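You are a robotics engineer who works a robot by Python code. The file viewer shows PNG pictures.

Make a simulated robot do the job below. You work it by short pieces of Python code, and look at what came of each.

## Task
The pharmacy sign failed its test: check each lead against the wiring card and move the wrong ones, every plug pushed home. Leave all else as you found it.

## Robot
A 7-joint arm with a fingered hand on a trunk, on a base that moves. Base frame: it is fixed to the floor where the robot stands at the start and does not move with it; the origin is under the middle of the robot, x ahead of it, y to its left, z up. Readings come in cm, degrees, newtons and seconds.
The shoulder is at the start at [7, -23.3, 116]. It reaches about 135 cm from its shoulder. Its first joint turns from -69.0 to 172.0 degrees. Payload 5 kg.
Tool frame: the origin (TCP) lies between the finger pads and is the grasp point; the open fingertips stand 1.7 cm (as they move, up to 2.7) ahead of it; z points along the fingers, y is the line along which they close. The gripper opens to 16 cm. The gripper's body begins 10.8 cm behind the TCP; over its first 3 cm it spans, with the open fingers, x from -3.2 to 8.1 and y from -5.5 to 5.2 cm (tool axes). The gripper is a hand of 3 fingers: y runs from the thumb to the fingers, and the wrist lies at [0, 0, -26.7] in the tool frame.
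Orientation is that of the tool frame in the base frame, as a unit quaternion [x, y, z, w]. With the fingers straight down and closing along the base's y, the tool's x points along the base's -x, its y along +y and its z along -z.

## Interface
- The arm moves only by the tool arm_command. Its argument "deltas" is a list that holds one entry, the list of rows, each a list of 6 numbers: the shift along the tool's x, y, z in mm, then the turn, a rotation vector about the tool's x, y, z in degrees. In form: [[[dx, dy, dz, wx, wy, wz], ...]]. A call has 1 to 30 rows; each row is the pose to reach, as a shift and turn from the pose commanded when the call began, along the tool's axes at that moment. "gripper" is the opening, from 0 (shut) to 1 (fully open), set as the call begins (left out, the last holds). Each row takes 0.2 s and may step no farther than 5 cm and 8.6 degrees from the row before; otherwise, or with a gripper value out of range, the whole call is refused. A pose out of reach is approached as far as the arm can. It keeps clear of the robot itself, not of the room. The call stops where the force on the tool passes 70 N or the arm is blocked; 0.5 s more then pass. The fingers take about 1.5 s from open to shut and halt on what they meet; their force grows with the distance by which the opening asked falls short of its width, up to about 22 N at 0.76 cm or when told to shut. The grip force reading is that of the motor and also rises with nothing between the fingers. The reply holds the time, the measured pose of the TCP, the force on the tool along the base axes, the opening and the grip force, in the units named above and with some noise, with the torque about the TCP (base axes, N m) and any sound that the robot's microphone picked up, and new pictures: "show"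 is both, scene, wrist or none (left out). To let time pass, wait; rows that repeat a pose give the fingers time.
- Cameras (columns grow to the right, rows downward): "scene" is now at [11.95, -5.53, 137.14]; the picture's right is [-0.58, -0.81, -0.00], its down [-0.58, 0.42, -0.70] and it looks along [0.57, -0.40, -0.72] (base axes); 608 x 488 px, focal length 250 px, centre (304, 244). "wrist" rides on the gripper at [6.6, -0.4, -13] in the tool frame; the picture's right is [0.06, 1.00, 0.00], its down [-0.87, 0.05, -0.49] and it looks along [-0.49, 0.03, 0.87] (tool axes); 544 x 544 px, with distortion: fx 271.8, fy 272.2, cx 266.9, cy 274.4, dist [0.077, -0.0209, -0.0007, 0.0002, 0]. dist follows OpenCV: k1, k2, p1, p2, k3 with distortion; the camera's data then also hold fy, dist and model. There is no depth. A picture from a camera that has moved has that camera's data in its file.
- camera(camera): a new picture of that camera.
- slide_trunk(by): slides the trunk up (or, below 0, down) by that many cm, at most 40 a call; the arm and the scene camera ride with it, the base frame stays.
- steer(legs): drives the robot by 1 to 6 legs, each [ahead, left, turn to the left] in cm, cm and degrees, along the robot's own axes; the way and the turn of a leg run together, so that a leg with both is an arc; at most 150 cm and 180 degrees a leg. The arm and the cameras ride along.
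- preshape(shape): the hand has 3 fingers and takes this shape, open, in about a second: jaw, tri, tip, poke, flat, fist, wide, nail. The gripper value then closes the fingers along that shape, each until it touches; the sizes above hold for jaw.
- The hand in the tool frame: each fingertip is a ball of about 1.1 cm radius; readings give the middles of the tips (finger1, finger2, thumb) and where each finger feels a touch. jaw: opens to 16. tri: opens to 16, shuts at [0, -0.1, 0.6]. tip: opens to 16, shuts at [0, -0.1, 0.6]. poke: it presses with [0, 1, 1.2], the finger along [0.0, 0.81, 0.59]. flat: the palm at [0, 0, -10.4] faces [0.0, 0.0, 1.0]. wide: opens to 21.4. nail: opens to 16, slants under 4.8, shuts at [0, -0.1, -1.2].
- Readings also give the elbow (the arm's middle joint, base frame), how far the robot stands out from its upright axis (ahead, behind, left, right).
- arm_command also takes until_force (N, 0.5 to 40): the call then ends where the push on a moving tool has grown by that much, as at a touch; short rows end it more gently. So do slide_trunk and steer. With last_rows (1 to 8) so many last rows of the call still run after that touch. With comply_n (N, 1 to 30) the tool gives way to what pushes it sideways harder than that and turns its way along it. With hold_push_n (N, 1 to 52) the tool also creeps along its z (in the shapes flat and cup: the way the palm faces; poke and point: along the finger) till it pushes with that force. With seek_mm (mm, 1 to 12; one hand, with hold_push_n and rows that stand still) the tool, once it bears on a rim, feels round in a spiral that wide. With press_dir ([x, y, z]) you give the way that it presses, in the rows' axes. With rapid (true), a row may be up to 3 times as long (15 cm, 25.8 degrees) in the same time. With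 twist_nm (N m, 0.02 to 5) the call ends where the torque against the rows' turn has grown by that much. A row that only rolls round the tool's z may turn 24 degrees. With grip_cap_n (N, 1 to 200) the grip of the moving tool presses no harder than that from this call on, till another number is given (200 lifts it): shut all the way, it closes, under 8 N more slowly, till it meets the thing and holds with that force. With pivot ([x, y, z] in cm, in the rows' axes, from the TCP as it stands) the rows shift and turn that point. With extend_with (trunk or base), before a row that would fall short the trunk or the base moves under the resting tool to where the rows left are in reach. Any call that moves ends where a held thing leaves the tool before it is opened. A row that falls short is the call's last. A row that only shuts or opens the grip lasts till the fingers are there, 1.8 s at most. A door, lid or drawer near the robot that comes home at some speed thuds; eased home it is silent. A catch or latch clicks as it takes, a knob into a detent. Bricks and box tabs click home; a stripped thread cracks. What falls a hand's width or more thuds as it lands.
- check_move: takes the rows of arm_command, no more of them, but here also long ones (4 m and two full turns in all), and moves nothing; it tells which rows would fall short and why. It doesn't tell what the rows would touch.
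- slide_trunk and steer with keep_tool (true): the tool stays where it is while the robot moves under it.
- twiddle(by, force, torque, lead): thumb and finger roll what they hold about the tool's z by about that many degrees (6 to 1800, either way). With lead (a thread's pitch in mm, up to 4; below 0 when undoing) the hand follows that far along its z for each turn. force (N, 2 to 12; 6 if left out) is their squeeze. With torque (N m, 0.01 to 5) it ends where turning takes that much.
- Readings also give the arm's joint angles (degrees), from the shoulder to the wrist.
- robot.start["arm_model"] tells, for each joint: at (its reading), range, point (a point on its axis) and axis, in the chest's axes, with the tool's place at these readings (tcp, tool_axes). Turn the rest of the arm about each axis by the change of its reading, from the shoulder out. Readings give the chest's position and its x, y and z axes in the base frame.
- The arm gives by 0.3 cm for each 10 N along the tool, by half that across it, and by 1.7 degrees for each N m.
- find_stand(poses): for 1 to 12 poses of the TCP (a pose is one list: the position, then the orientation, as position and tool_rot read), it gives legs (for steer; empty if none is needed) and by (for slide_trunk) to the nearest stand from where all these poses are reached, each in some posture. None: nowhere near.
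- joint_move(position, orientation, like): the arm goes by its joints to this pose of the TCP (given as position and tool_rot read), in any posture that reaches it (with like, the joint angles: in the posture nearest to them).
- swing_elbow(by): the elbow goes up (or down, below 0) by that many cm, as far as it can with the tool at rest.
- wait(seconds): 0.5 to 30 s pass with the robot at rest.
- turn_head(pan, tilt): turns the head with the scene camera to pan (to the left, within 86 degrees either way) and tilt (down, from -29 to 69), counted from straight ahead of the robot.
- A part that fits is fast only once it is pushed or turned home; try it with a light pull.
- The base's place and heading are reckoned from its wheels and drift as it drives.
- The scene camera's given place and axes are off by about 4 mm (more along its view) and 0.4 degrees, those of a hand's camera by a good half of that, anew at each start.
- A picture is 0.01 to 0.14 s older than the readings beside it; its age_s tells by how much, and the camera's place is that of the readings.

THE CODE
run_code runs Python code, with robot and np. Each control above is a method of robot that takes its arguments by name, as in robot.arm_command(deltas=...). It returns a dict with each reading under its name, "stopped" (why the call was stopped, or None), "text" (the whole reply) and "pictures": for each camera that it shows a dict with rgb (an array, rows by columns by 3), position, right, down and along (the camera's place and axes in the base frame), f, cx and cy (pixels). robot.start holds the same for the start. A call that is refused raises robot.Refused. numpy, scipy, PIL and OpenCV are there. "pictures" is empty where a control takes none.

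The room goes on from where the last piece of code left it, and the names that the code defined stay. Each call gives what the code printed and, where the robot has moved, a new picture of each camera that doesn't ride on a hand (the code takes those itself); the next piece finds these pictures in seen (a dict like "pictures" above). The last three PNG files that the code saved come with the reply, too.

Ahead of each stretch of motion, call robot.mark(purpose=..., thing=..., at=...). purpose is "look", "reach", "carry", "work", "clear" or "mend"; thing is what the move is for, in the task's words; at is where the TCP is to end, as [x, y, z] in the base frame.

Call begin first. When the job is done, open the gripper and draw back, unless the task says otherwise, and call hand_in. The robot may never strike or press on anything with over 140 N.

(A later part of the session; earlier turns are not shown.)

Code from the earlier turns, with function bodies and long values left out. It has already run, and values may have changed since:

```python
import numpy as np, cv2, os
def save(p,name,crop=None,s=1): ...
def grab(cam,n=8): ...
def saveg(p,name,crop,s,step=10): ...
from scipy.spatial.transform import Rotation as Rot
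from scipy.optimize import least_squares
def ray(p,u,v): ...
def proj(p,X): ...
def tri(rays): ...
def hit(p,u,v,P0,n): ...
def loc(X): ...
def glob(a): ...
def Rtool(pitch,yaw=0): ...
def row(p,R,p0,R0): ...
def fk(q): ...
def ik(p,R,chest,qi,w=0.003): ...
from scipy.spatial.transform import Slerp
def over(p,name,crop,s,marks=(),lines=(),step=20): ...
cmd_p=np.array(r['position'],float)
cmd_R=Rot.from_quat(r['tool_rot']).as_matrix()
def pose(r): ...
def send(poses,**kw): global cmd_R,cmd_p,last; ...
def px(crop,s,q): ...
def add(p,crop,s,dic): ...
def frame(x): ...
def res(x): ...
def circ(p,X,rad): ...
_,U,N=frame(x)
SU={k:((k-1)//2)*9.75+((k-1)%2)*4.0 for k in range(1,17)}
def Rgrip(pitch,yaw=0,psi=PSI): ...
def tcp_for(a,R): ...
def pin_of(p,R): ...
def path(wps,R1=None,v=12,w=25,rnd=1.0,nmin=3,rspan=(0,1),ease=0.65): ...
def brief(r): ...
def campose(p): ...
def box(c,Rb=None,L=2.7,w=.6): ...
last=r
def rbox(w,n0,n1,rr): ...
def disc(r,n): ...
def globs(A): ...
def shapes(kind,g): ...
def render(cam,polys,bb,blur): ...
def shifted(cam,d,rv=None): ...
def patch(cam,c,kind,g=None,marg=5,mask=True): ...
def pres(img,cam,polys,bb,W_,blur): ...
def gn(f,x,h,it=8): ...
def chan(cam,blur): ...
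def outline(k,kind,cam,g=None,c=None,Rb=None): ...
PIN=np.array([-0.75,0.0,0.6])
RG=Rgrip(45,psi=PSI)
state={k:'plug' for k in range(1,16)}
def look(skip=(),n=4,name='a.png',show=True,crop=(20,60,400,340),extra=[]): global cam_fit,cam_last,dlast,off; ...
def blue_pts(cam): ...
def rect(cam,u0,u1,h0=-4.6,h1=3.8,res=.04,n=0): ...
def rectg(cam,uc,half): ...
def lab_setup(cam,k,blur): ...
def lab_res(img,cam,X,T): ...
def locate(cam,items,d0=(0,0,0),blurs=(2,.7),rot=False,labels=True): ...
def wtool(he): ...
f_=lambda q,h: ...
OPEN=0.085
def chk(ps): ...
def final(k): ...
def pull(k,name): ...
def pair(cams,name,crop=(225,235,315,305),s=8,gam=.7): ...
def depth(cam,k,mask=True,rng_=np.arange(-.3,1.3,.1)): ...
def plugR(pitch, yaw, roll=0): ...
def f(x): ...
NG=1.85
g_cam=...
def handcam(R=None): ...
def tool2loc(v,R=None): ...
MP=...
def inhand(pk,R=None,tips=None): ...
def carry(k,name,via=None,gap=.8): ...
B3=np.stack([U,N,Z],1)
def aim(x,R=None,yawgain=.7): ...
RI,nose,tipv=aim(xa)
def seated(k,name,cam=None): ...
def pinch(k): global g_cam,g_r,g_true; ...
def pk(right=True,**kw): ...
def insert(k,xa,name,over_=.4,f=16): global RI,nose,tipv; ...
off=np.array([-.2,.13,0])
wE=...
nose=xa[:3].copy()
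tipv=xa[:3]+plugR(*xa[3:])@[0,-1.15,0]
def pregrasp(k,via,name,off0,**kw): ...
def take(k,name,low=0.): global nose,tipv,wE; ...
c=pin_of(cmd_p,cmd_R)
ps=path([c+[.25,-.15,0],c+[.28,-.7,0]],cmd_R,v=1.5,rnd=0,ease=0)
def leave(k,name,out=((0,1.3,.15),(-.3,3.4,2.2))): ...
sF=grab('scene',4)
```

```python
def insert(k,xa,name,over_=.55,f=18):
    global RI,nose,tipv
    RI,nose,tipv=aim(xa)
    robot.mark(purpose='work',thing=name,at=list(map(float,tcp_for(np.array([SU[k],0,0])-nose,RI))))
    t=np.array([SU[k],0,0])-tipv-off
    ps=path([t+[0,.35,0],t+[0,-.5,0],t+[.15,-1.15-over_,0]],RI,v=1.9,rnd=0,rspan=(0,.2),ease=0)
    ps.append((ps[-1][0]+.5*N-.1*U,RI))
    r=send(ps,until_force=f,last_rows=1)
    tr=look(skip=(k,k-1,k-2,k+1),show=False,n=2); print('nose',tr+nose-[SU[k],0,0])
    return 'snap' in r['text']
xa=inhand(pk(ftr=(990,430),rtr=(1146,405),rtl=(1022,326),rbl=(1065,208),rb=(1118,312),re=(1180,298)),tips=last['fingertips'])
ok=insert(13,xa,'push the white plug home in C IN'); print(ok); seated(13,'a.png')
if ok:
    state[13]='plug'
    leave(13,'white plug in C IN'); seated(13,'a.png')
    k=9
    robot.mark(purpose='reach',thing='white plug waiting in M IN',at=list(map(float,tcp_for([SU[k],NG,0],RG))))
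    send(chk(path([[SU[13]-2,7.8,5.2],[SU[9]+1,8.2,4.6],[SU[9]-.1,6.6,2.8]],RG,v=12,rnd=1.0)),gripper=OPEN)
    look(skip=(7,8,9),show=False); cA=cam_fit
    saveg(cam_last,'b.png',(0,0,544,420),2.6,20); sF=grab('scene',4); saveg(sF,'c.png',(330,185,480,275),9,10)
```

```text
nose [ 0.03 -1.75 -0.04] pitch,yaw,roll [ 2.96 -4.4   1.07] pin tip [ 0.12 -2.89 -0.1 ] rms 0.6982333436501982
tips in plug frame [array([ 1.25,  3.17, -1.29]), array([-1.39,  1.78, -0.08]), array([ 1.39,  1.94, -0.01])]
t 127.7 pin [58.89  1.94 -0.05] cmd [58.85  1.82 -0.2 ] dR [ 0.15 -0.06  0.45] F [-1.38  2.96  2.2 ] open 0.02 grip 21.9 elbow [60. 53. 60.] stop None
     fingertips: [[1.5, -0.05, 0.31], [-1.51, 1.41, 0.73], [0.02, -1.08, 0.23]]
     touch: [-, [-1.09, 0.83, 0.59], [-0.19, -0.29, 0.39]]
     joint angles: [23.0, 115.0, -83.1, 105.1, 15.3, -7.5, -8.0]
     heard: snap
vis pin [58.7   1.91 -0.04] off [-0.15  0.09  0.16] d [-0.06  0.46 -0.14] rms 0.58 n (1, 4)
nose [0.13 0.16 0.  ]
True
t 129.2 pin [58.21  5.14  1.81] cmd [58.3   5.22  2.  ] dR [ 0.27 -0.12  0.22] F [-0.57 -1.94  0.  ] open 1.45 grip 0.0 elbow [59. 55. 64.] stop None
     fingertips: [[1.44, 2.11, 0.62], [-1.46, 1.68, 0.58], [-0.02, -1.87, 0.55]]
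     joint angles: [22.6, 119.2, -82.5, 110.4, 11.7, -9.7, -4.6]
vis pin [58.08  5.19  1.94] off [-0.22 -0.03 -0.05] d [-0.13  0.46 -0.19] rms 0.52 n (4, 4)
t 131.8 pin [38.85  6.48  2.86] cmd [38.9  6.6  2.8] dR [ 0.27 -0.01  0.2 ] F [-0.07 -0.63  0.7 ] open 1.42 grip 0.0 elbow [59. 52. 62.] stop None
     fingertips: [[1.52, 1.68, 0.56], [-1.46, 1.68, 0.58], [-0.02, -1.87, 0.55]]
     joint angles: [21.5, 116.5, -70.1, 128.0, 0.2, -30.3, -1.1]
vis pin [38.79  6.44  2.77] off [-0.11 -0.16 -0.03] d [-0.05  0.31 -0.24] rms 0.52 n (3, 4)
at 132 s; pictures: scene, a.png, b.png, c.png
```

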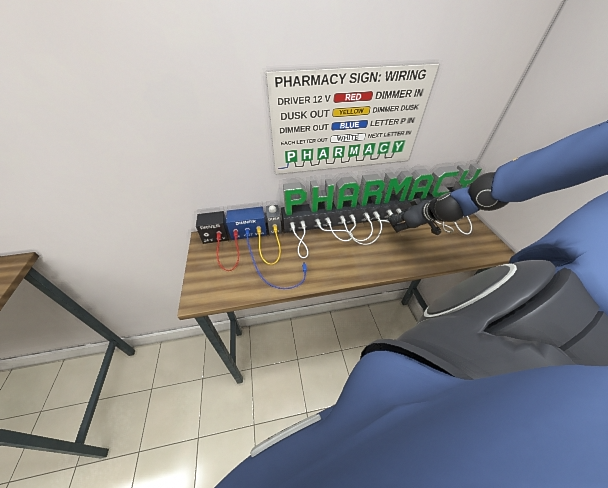

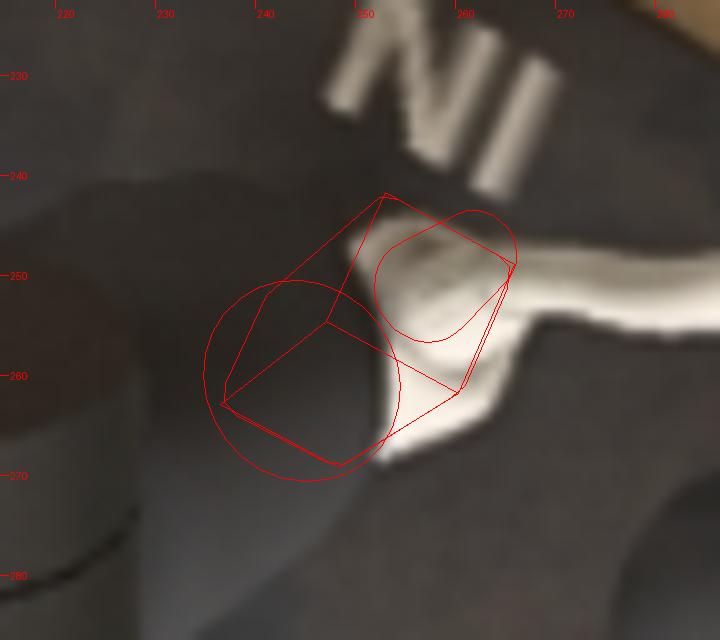

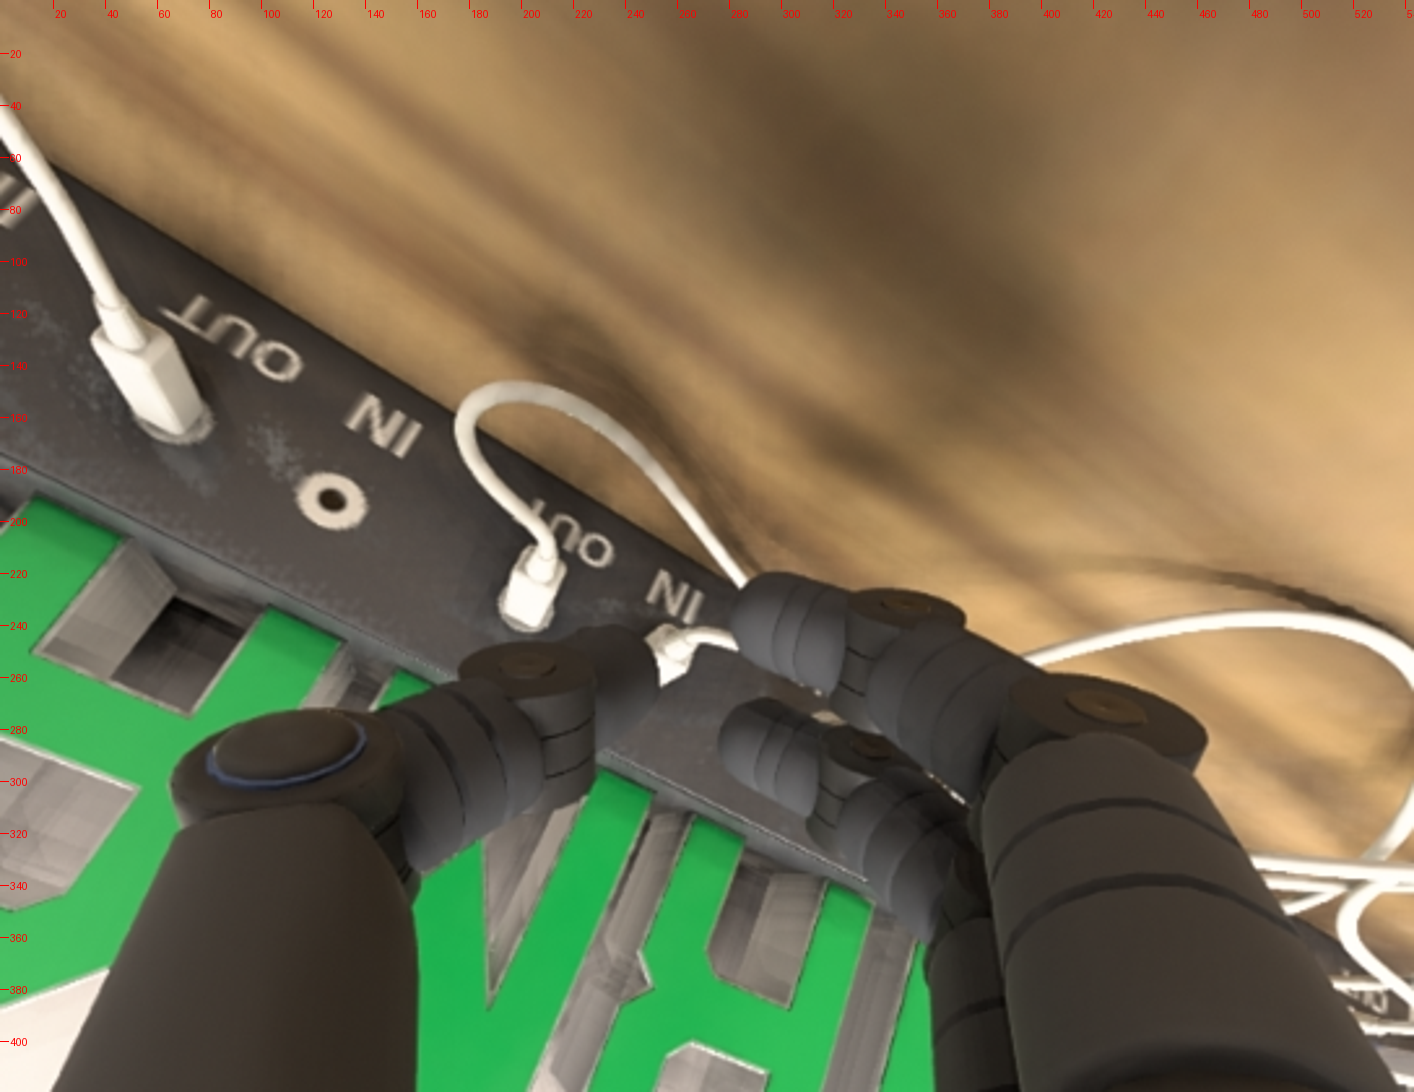

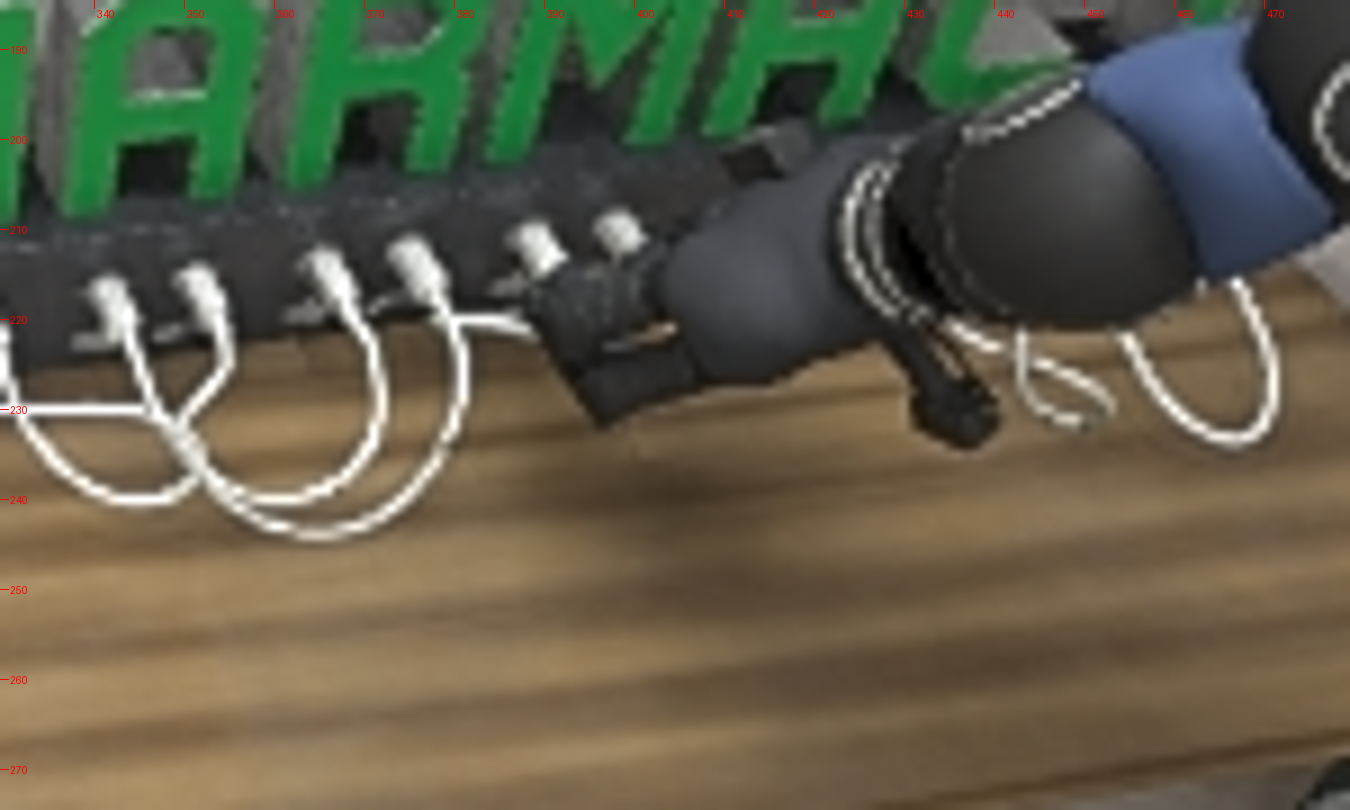

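```python
def take(k,name,wps=None):
    global wE,nose,tipv
    tgt=np.array([SU[k]-.04,1.9,-.04])
    wps=wps or [(-.4,4.0,.35),(-.08,3.2,-.1)]
    send(path([np.array([SU[k],0,0])+w_-off for w_ in wps]+[tgt-off],RG,v=3.5,rnd=.25),until_force=5)
    if last['stopped']: look(skip=(k,k-1,k-2,k+1),crop=(150,160,450,360)); return False
    tr=look(skip=(k,k-1,k-2,k+1),show=False,n=2)
    if np.abs(tr-tgt).max()>.22: seated(k,'b.png'); return False
    pinch(k); r=pull(k,name); wE=grab('wrist',1)
    nose=np.array([.05,-1.62,-.03]); tipv=np.array([.12,-2.77,-.1])
    if 'pop' not in r['text'] or r['touch'][1] is None: pair([g_cam,wE],'a.png'); return False
    return True
LOW=[(-.15,5.9,2.0),(-.08,4.6,.55),(-.05,3.4,-.25)]
if take(9,"the white plug in M IN",LOW):
    off_c=np.array([-.2,-.08,0.08]); k=11
    tr=carry(11,"white plug from M IN, to the second A's IN",gap=.9); print('tip',tr+tipv-[SU[k],0,0]); pair([wE,cam_last],'a.png')
    over(cam_fit,'b.png',(0,100,300,300),5,[],outline(13,'plug',cam_fit)+outline(12,'plug',cam_fit),20)
```

```text
t 134.5 pin [39.06  2.03 -0.15] cmd [39.07  2.06 -0.01] dR [0.23 0.   0.31] F [-0.93 -0.34  0.6 ] open 1.41 grip 0.1 elbow [60. 50. 58.] stop None
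     fingertips: [[1.52, 1.68, 0.56], [-1.5, 1.78, 0.62], [-0.07, -1.77, 0.44]]
     touch: [-, -, [0.78, -3.15, -0.16]]
     joint angles: [21.1, 111.2, -67.1, 122.3, -3.0, -29.6, -1.1]
vis pin [38.97  2.01 -0.01] off [-0.1  -0.05  0.  ] d [ 0.07  0.26 -0.03] rms 0.50 n (1, 4)
t 135.4 pin [39.01  2.04 -0.13] cmd [39.07  2.06 -0.01] dR [0.23 0.   0.31] F [ 0.39  0.59 -0.8 ] open 0.34 grip 0.1 elbow [60. 50. 58.] stop None
     mean force: [-0.45, 0.03, 0.04]
     fingertips: [[1.44, 0.89, 0.7], [-1.52, 1.41, 0.67], [0.01, -1.52, 0.47]]
     touch: [-, -, [-0.55, -0.46, 0.57]]
     joint angles: [21.2, 111.2, -67.0, 122.4, -3.1, -29.7, -1.0]
t 136.9 pin [38.95  4.12  0.1 ] cmd [39.07  4.46 -0.01] dR [0.12 0.   0.27] F [ 0.06 -5.32 -0.5 ] open 0.03 grip 22.5 elbow [60. 50. 59.] stop None
     fingertips: [[1.49, 0.07, 0.44], [-1.54, 0.48, 0.39], [-0.04, -0.88, 0.31]]
     touch: [-, [-1.29, 0.02, 0.95], -]
     joint angles: [20.9, 112.7, -69.4, 124.6, 0.0, -30.7, -2.1]
at 137 s; pictures: scene, a.png
```

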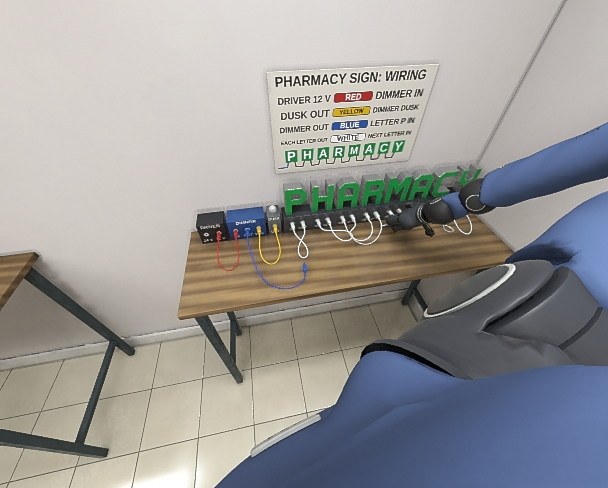

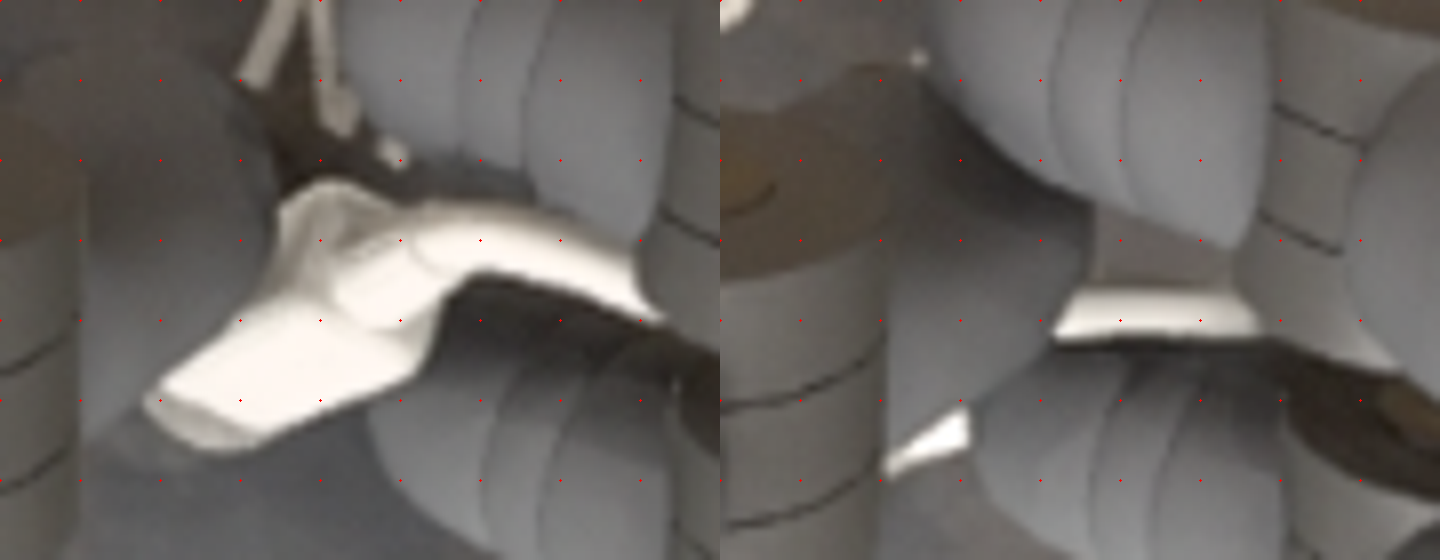

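```python
state[9]='plug'
robot.mark(purpose='mend',thing='white plug in M IN, grip again after the slip',at=list(map(float,tcp_for([SU[9],NG,0],RG))))
r=send([(cmd_p,cmd_R)],gripper=OPEN)
tr=look(skip=(7,8,9,10),show=False); seated(9,'a.png'); saveg(cam_last,'b.png',(215,240,295,305),16,5)
```

```text
t 138.2 pin [38.95  4.36 -0.04] cmd [39.07  4.46 -0.01] dR [0.23 0.   0.31] F [ 0.28 -0.35  0.2 ] open 1.28 grip 0.0 elbow [59. 50. 59.] stop None
     mean force: [1.41, -0.5, -0.1]
     fingertips: [[1.53, 1.67, 0.57], [-1.43, 1.77, 0.71], [0.0, -1.9, 0.54]]
     joint angles: [20.9, 112.7, -69.5, 124.6, 0.0, -30.6, -2.1]
     heard: pop
vis pin [38.94  4.4   0.02] off [-0.13 -0.06  0.03] d [ 0.    0.31 -0.12] rms 0.52 n (1, 4)
at 138 s; pictures: scene, a.png, b.png
```

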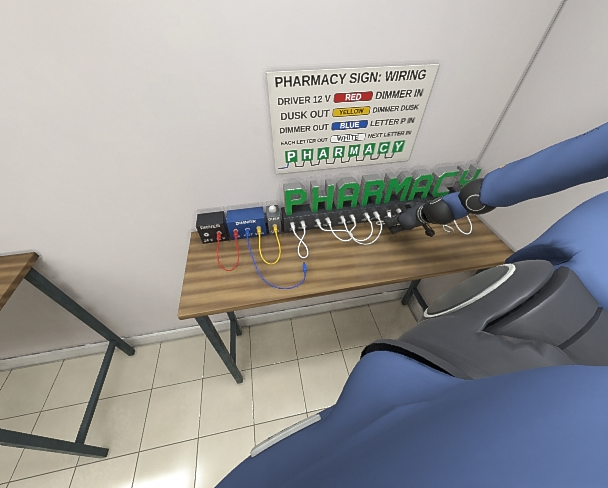

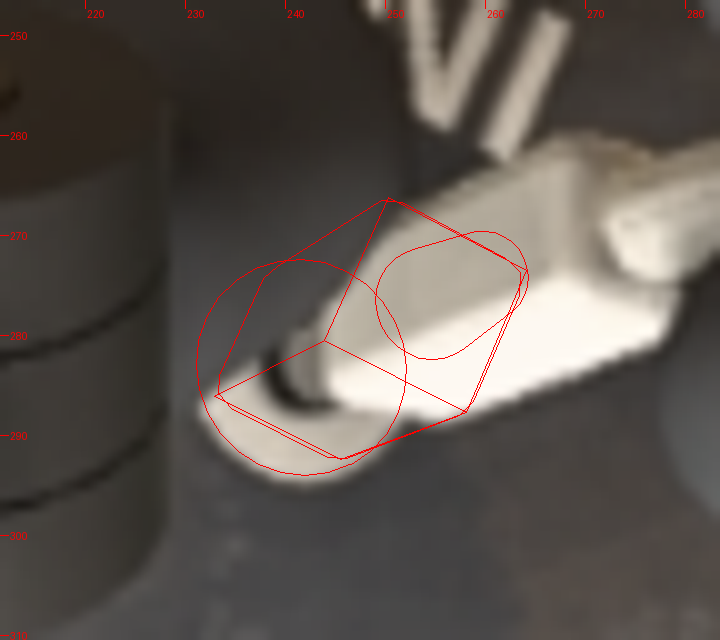

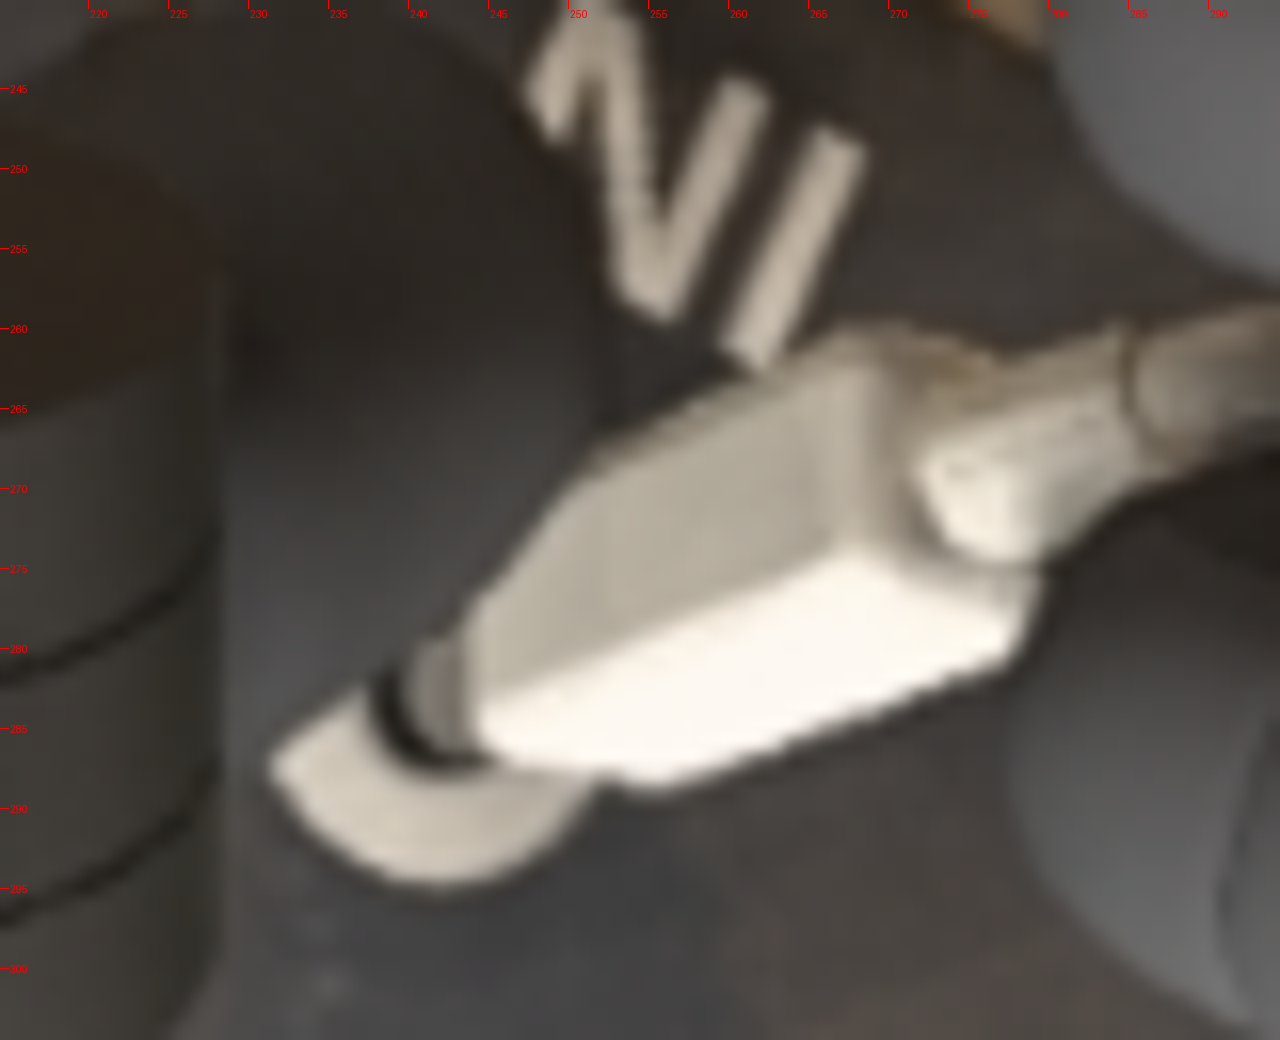

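```python
def fitplug(cam,pk_,x0,prior=None):
    def f(x):
        Rb=plugR(*x[3:]); e=np.ravel([proj(cam,globs(x[:3]+Rb@np.array(MP[a])))[0]-b for a,b in pk_.items()])
        return np.r_[e,prior(x,Rb)] if prior else e
    s=least_squares(f,x0); x=s.x; Rb=plugR(*x[3:])
    print('nose',x[:3],'pitch,yaw,roll',x[3:],'tip',x[:3]+Rb@[0,-1.15,0],'grip pt',x[:3]+Rb@[0,1.8,0],'rms',np.sqrt(np.mean(s.fun**2)))
    return x
pk_=dict(ftl=(244.3,284.5),ftr=(255.5,289),rtl=(268,274),rtr=(278.3,280),rbl=(267.5,260.5),rb=(276.5,268.8),re=(287.5,264.5))
x1=fitplug(cam_fit,pk_,[39,1,0,0,-10,0])
def pr(x,Rb):
    ax=Rb[:,1]; m=x[:3]-ax*x[1]/ax[1]; return [(m[0]-39)/.03,m[2]/.03]
x2=fitplug(cam_fit,pk_,[39,1,0,0,-10,0],pr)
over(cam_fit,'a.png',(215,240,295,305),16,[],outline(9,'free',cam_fit,c=x2[:3],Rb=plugR(*x2[3:]))+outline(9,'empty',cam_fit),5)
print([tool2loc(t)+tr for t in last['fingertips']])
```

```text
nose [38.66  0.49 -0.33] pitch,yaw,roll [-13.71 -13.52  10.65] tip [38.92 -0.59 -0.06] grip pt [38.25  2.19 -0.76] rms 0.8948762478596352
nose [38.78  0.94 -0.21] pitch,yaw,roll [-12.52 -13.01  11.48] tip [39.03 -0.15  0.04] grip pt [38.38  2.65 -0.6 ] rms 0.8591785151524909
[array([38.54,  6.4 , -1.94]), array([37.06,  4.48, -0.22]), array([40.97,  4.28,  0.22])]
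at 138 s; pictures: a.png
```

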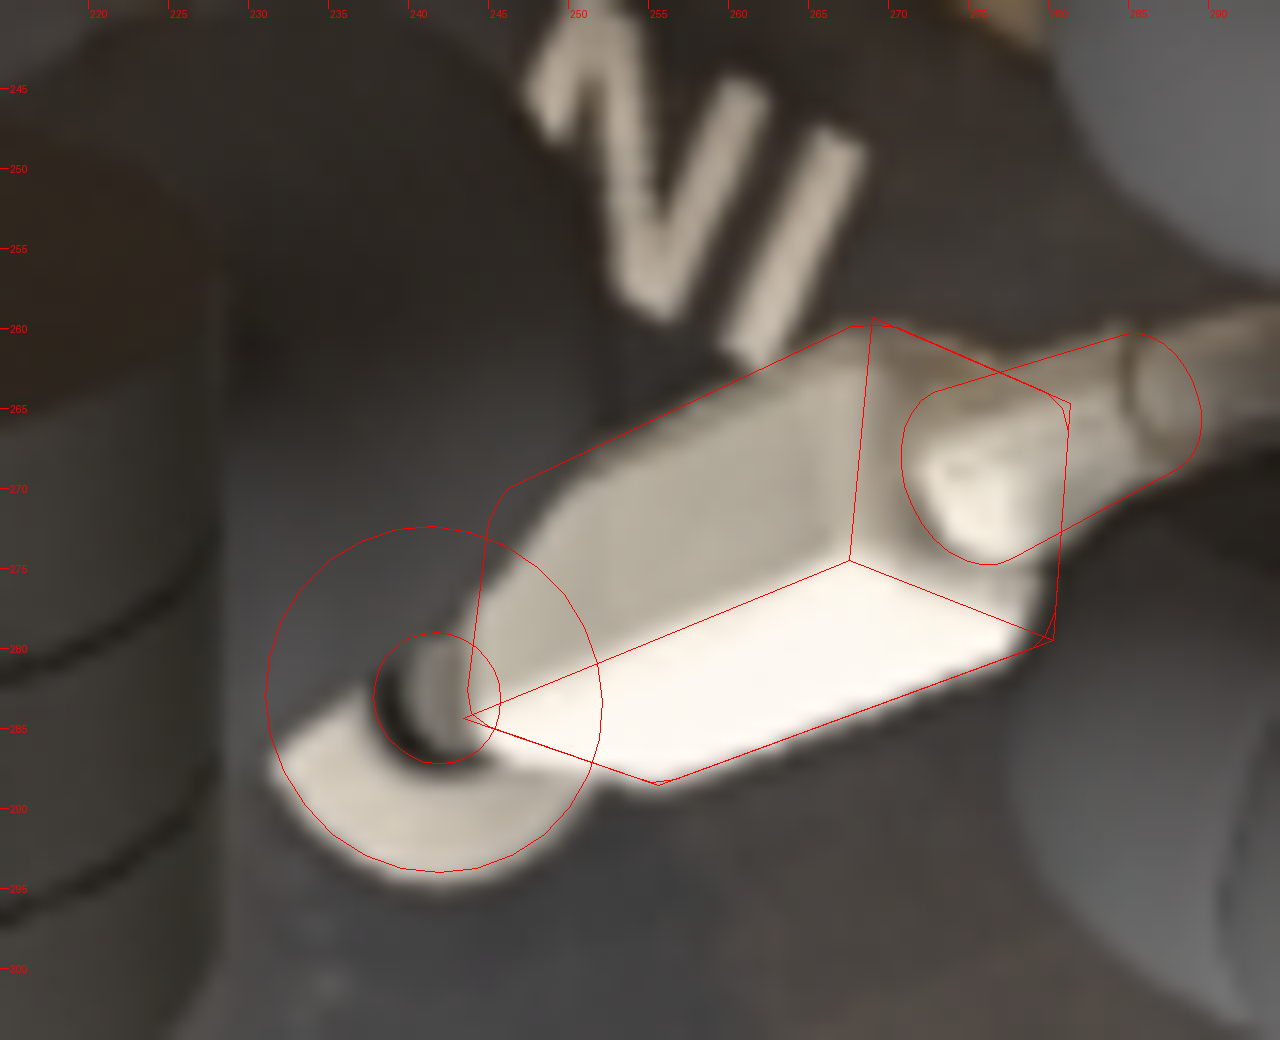

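```python
def Rmatch(p_,y_,r_=0): return B3@plugR(p_,y_,r_)@B3.T@RG
RM=Rmatch(-3,-8)
r=send(path([np.array([38.2,4.25,-.08])-off,np.array([38.36,2.65,-.45])-off],RM,v=2.2,rnd=.2,rspan=(0,.5)),until_force=4)
tr=look(skip=(7,8,9,10),show=False); saveg(cam_last,'b.png',(225,235,305,305),16,5)
over(cam_fit,'a.png',(225,235,305,305),10,[],outline(9,'free',cam_fit,c=x2[:3],Rb=plugR(*x2[3:]))+outline(9,'empty',cam_fit),5)
```

```text
t 140.0 pin [38.24  3.11 -0.36] cmd [38.24  3.11 -0.36] dR [0. 0. 0.] F [-0.85  1.5  -0.5 ] open 1.32 grip 0.1 elbow [60. 49. 56.] stop stopped in row 6: the force on the tool changed by as much as was asked; the commanded pose now lies on the row's line, as far along as the tool got
     fingertips: [[1.45, 1.88, 0.63], [-1.43, 1.64, 0.6], [0.0, -1.9, 0.54]]
     joint angles: [21.4, 109.2, -66.9, 125.7, -4.7, -41.1, 4.8]
     stopped in row 6: the force on the tool changed by as much as was asked; the commanded pose now lies on the row's line, as far along as the tool got
vis pin [38.25  3.23 -0.37] off [ 0.01  0.11 -0.  ] d [ 0.04  0.33 -0.17] rms 0.48 n (1, 4)
at 140 s; pictures: scene, b.png, a.png
```

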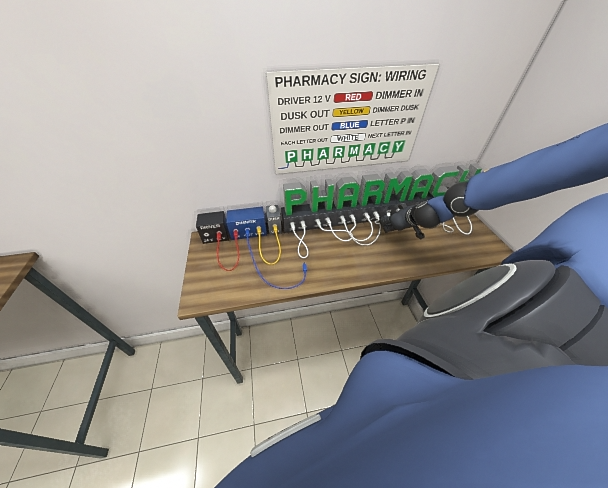

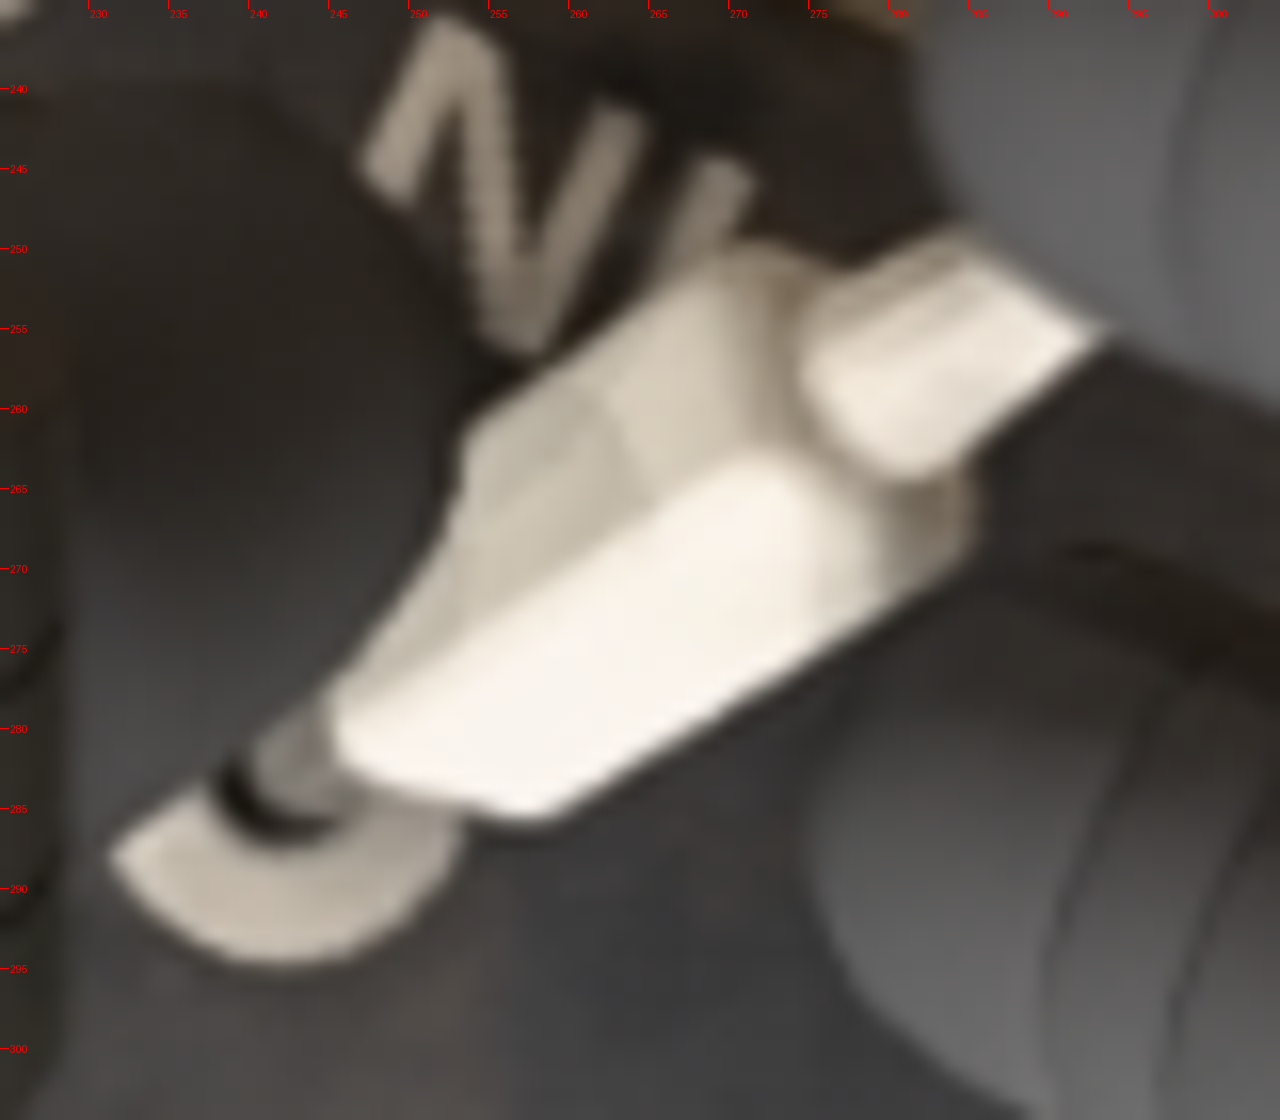

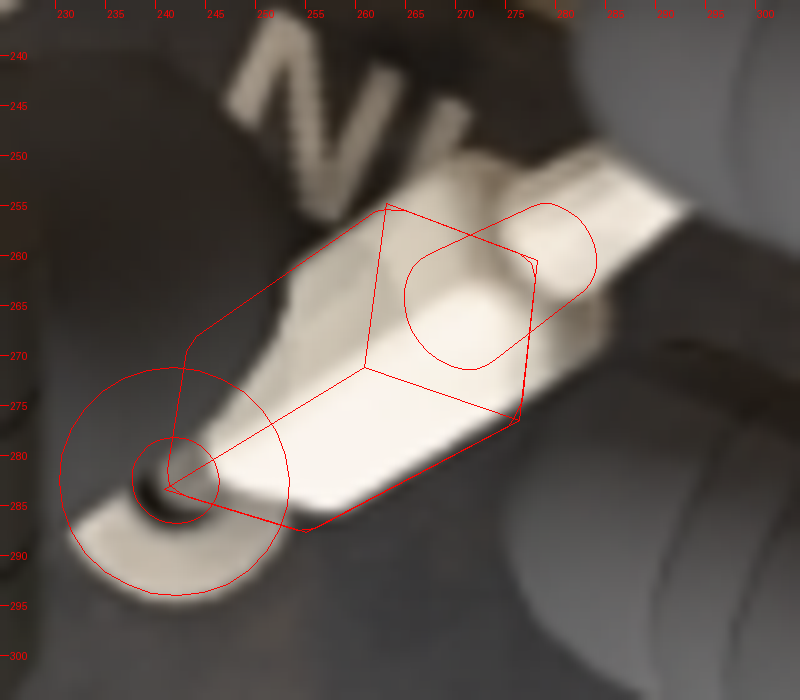

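```python
pk_=dict(ftl=(245.3,281),ftr=(258,285.5),rtl=(272,263),rtr=(285,269),rbl=(270.5,250),rb=(280.3,257.5))
x1=fitplug(cam_fit,pk_,[39,1,0,0,-10,0]); x2=fitplug(cam_fit,pk_,[39,1,0,0,-10,0],pr)
Rb=plugR(*x2[3:]); tips=[tool2loc(t,cmd_R)+tr for t in last['fingertips']]
print(tips,[Rb.T@(t-x2[:3]) for t in tips],'relief end',x2[:3]+Rb@[0,3.8,0],last.get('touch'))
over(cam_fit,'a.png',(225,235,305,305),12,[],outline(9,'free',cam_fit,c=x2[:3],Rb=Rb)+outline(9,'empty',cam_fit),5)
save(cam_last,'b.png',None,2.4); sF=grab('scene',4); saveg(sF,'c.png',(360,190,440,250),14,10)
```

```text
nose [38.67  0.81 -0.44] pitch,yaw,roll [-24.37 -19.69  12.88] tip [39.03 -0.17  0.04] grip pt [38.12  2.36 -1.18] rms 0.6450781760622724
nose [38.68  0.89 -0.42] pitch,yaw,roll [-24.14 -19.64  13.07] tip [39.04 -0.1   0.05] grip pt [38.13  2.43 -1.16] rms 0.5985180500492842
[array([37.37,  5.02, -2.46]), array([36.49,  3.1 , -0.49]), array([40.28,  3.39, -0.16])] [array([ 0.13,  4.79, -0.12]), array([-1.04,  2.61,  1.37]), array([2.51, 1.56, 0.43])] relief end [37.52  4.15 -1.98] None
at 140 s; pictures: a.png, b.png, c.png
```

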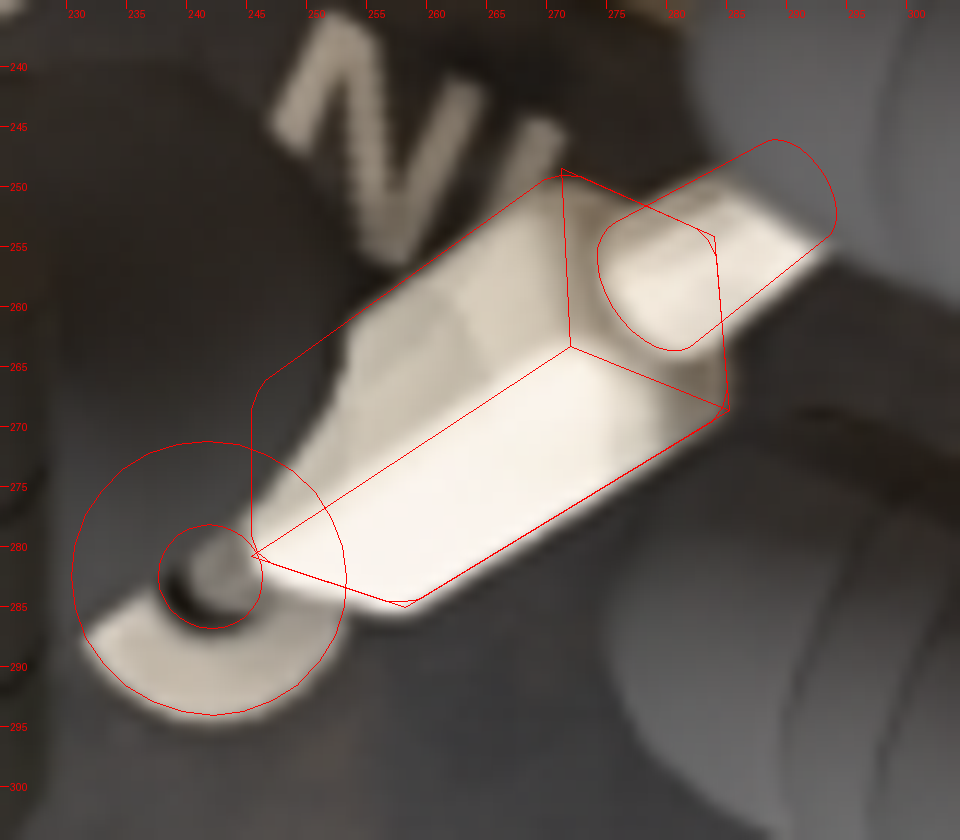

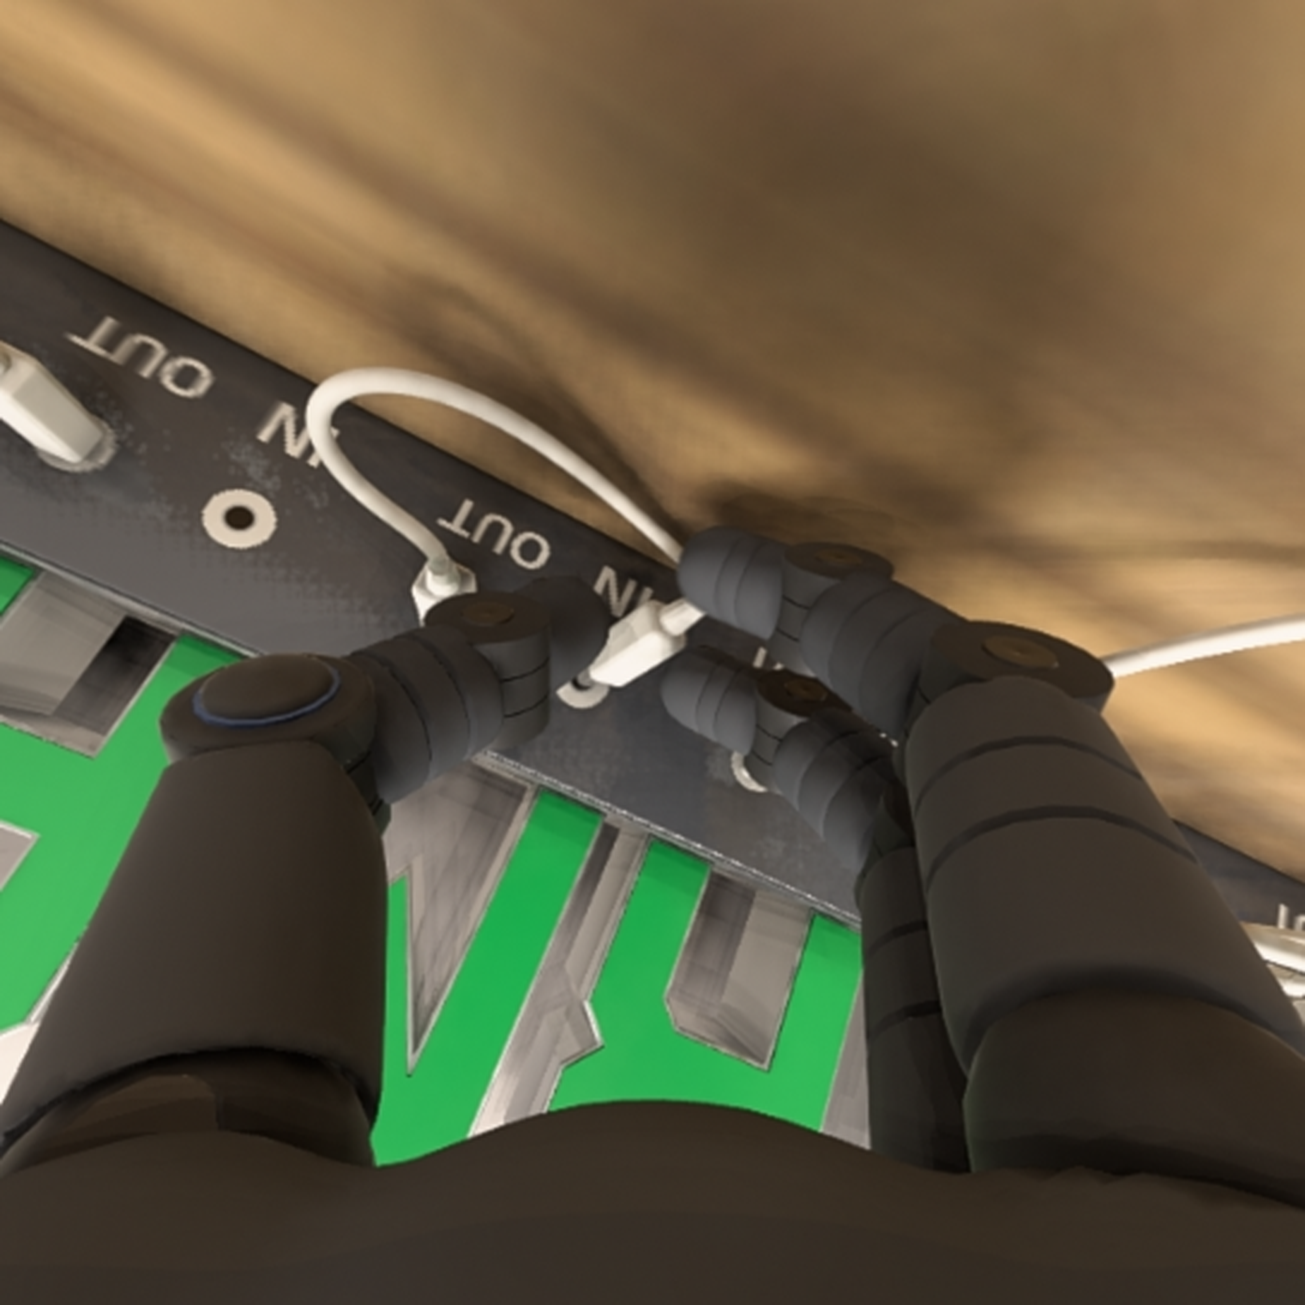

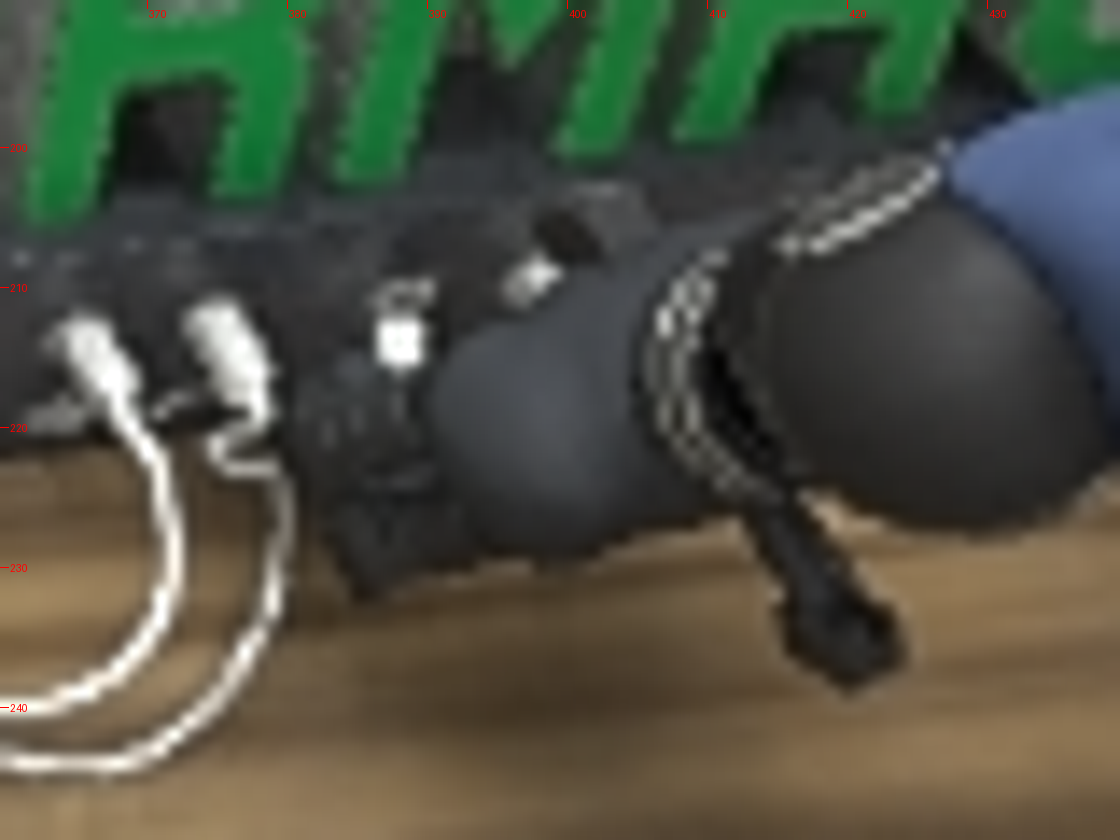

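```python
Ptip=x2[:3]+Rb@[0,-1.15,0]; Cc=x2[:3]+Rb@[0,3.8,0]
Ct=cmd_R.T@(glob(Cc)-glob(tr))      # contact point from the pinch point, tool axes
R_end=Rmatch(18,4); sl=Slerp([0,1],Rot.from_matrix([cmd_R,R_end]))
d0=(Cc-Ptip)/np.linalg.norm(Cc-Ptip); d1=np.array([-.02,1,-.03]); ps=[]
for s_ in np.linspace(0,1,11)[1:]:
    d=(1-s_)*d0+s_*d1; d/=np.linalg.norm(d); R=sl(s_).as_matrix()
    C=Ptip+d*(4.95-.12-.4*s_**1.5); pin=glob(C-off)-R@Ct; ps.append((pin-R@PIN,R))
R=R_end
print('end pinch',pin_of(*ps[-1])+off,[tool2loc(t,R)+pin_of(*ps[-1])+off for t in last['fingertips']])
chk(ps); print('ok')
```

```text
end pinch [39.44  2.78  1.07] [array([38.99,  5.32, -0.24]), array([37.69,  3.05,  1.  ]), array([41.45,  2.46,  1.23])]
ok
at 140 s; pictures: scene
```

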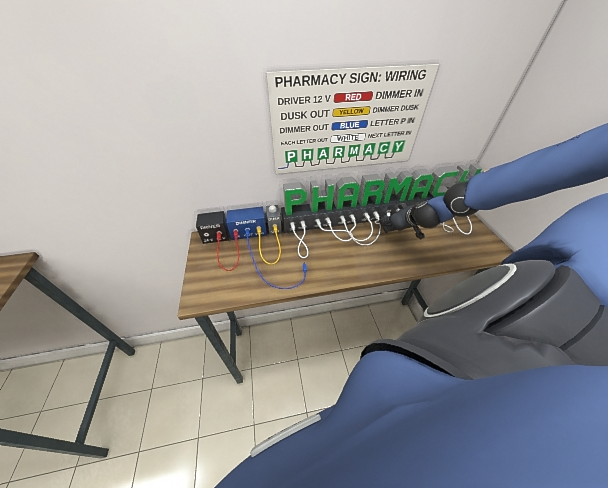

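```python
r=send(ps,until_force=12)
tr=look(skip=(7,8,9,10),show=False); seated(9,'a.png'); saveg(cam_last,'b.png',(170,170,370,330),7,10)
```

```text
t 142.9 pin [39.35  2.98  1.22] cmd [39.43  2.66  1.08] dR [-0.29 -0.24 -0.32] F [-0.28  5.32  0.3 ] open 1.39 grip 0.1 elbow [59. 49. 60.] stop None
     fingertips: [[1.54, 1.71, 0.61], [-1.43, 1.64, 0.6], [0.0, -1.9, 0.54]]
     joint angles: [19.9, 112.0, -53.2, 118.0, -30.9, -12.4, 7.1]
vis pin [39.37  3.01  1.26] off [-0.06  0.35  0.18] d [ 0.03  0.37 -0.04] rms 0.67 n (1, 4)
at 143 s; pictures: scene, a.png, b.png
```

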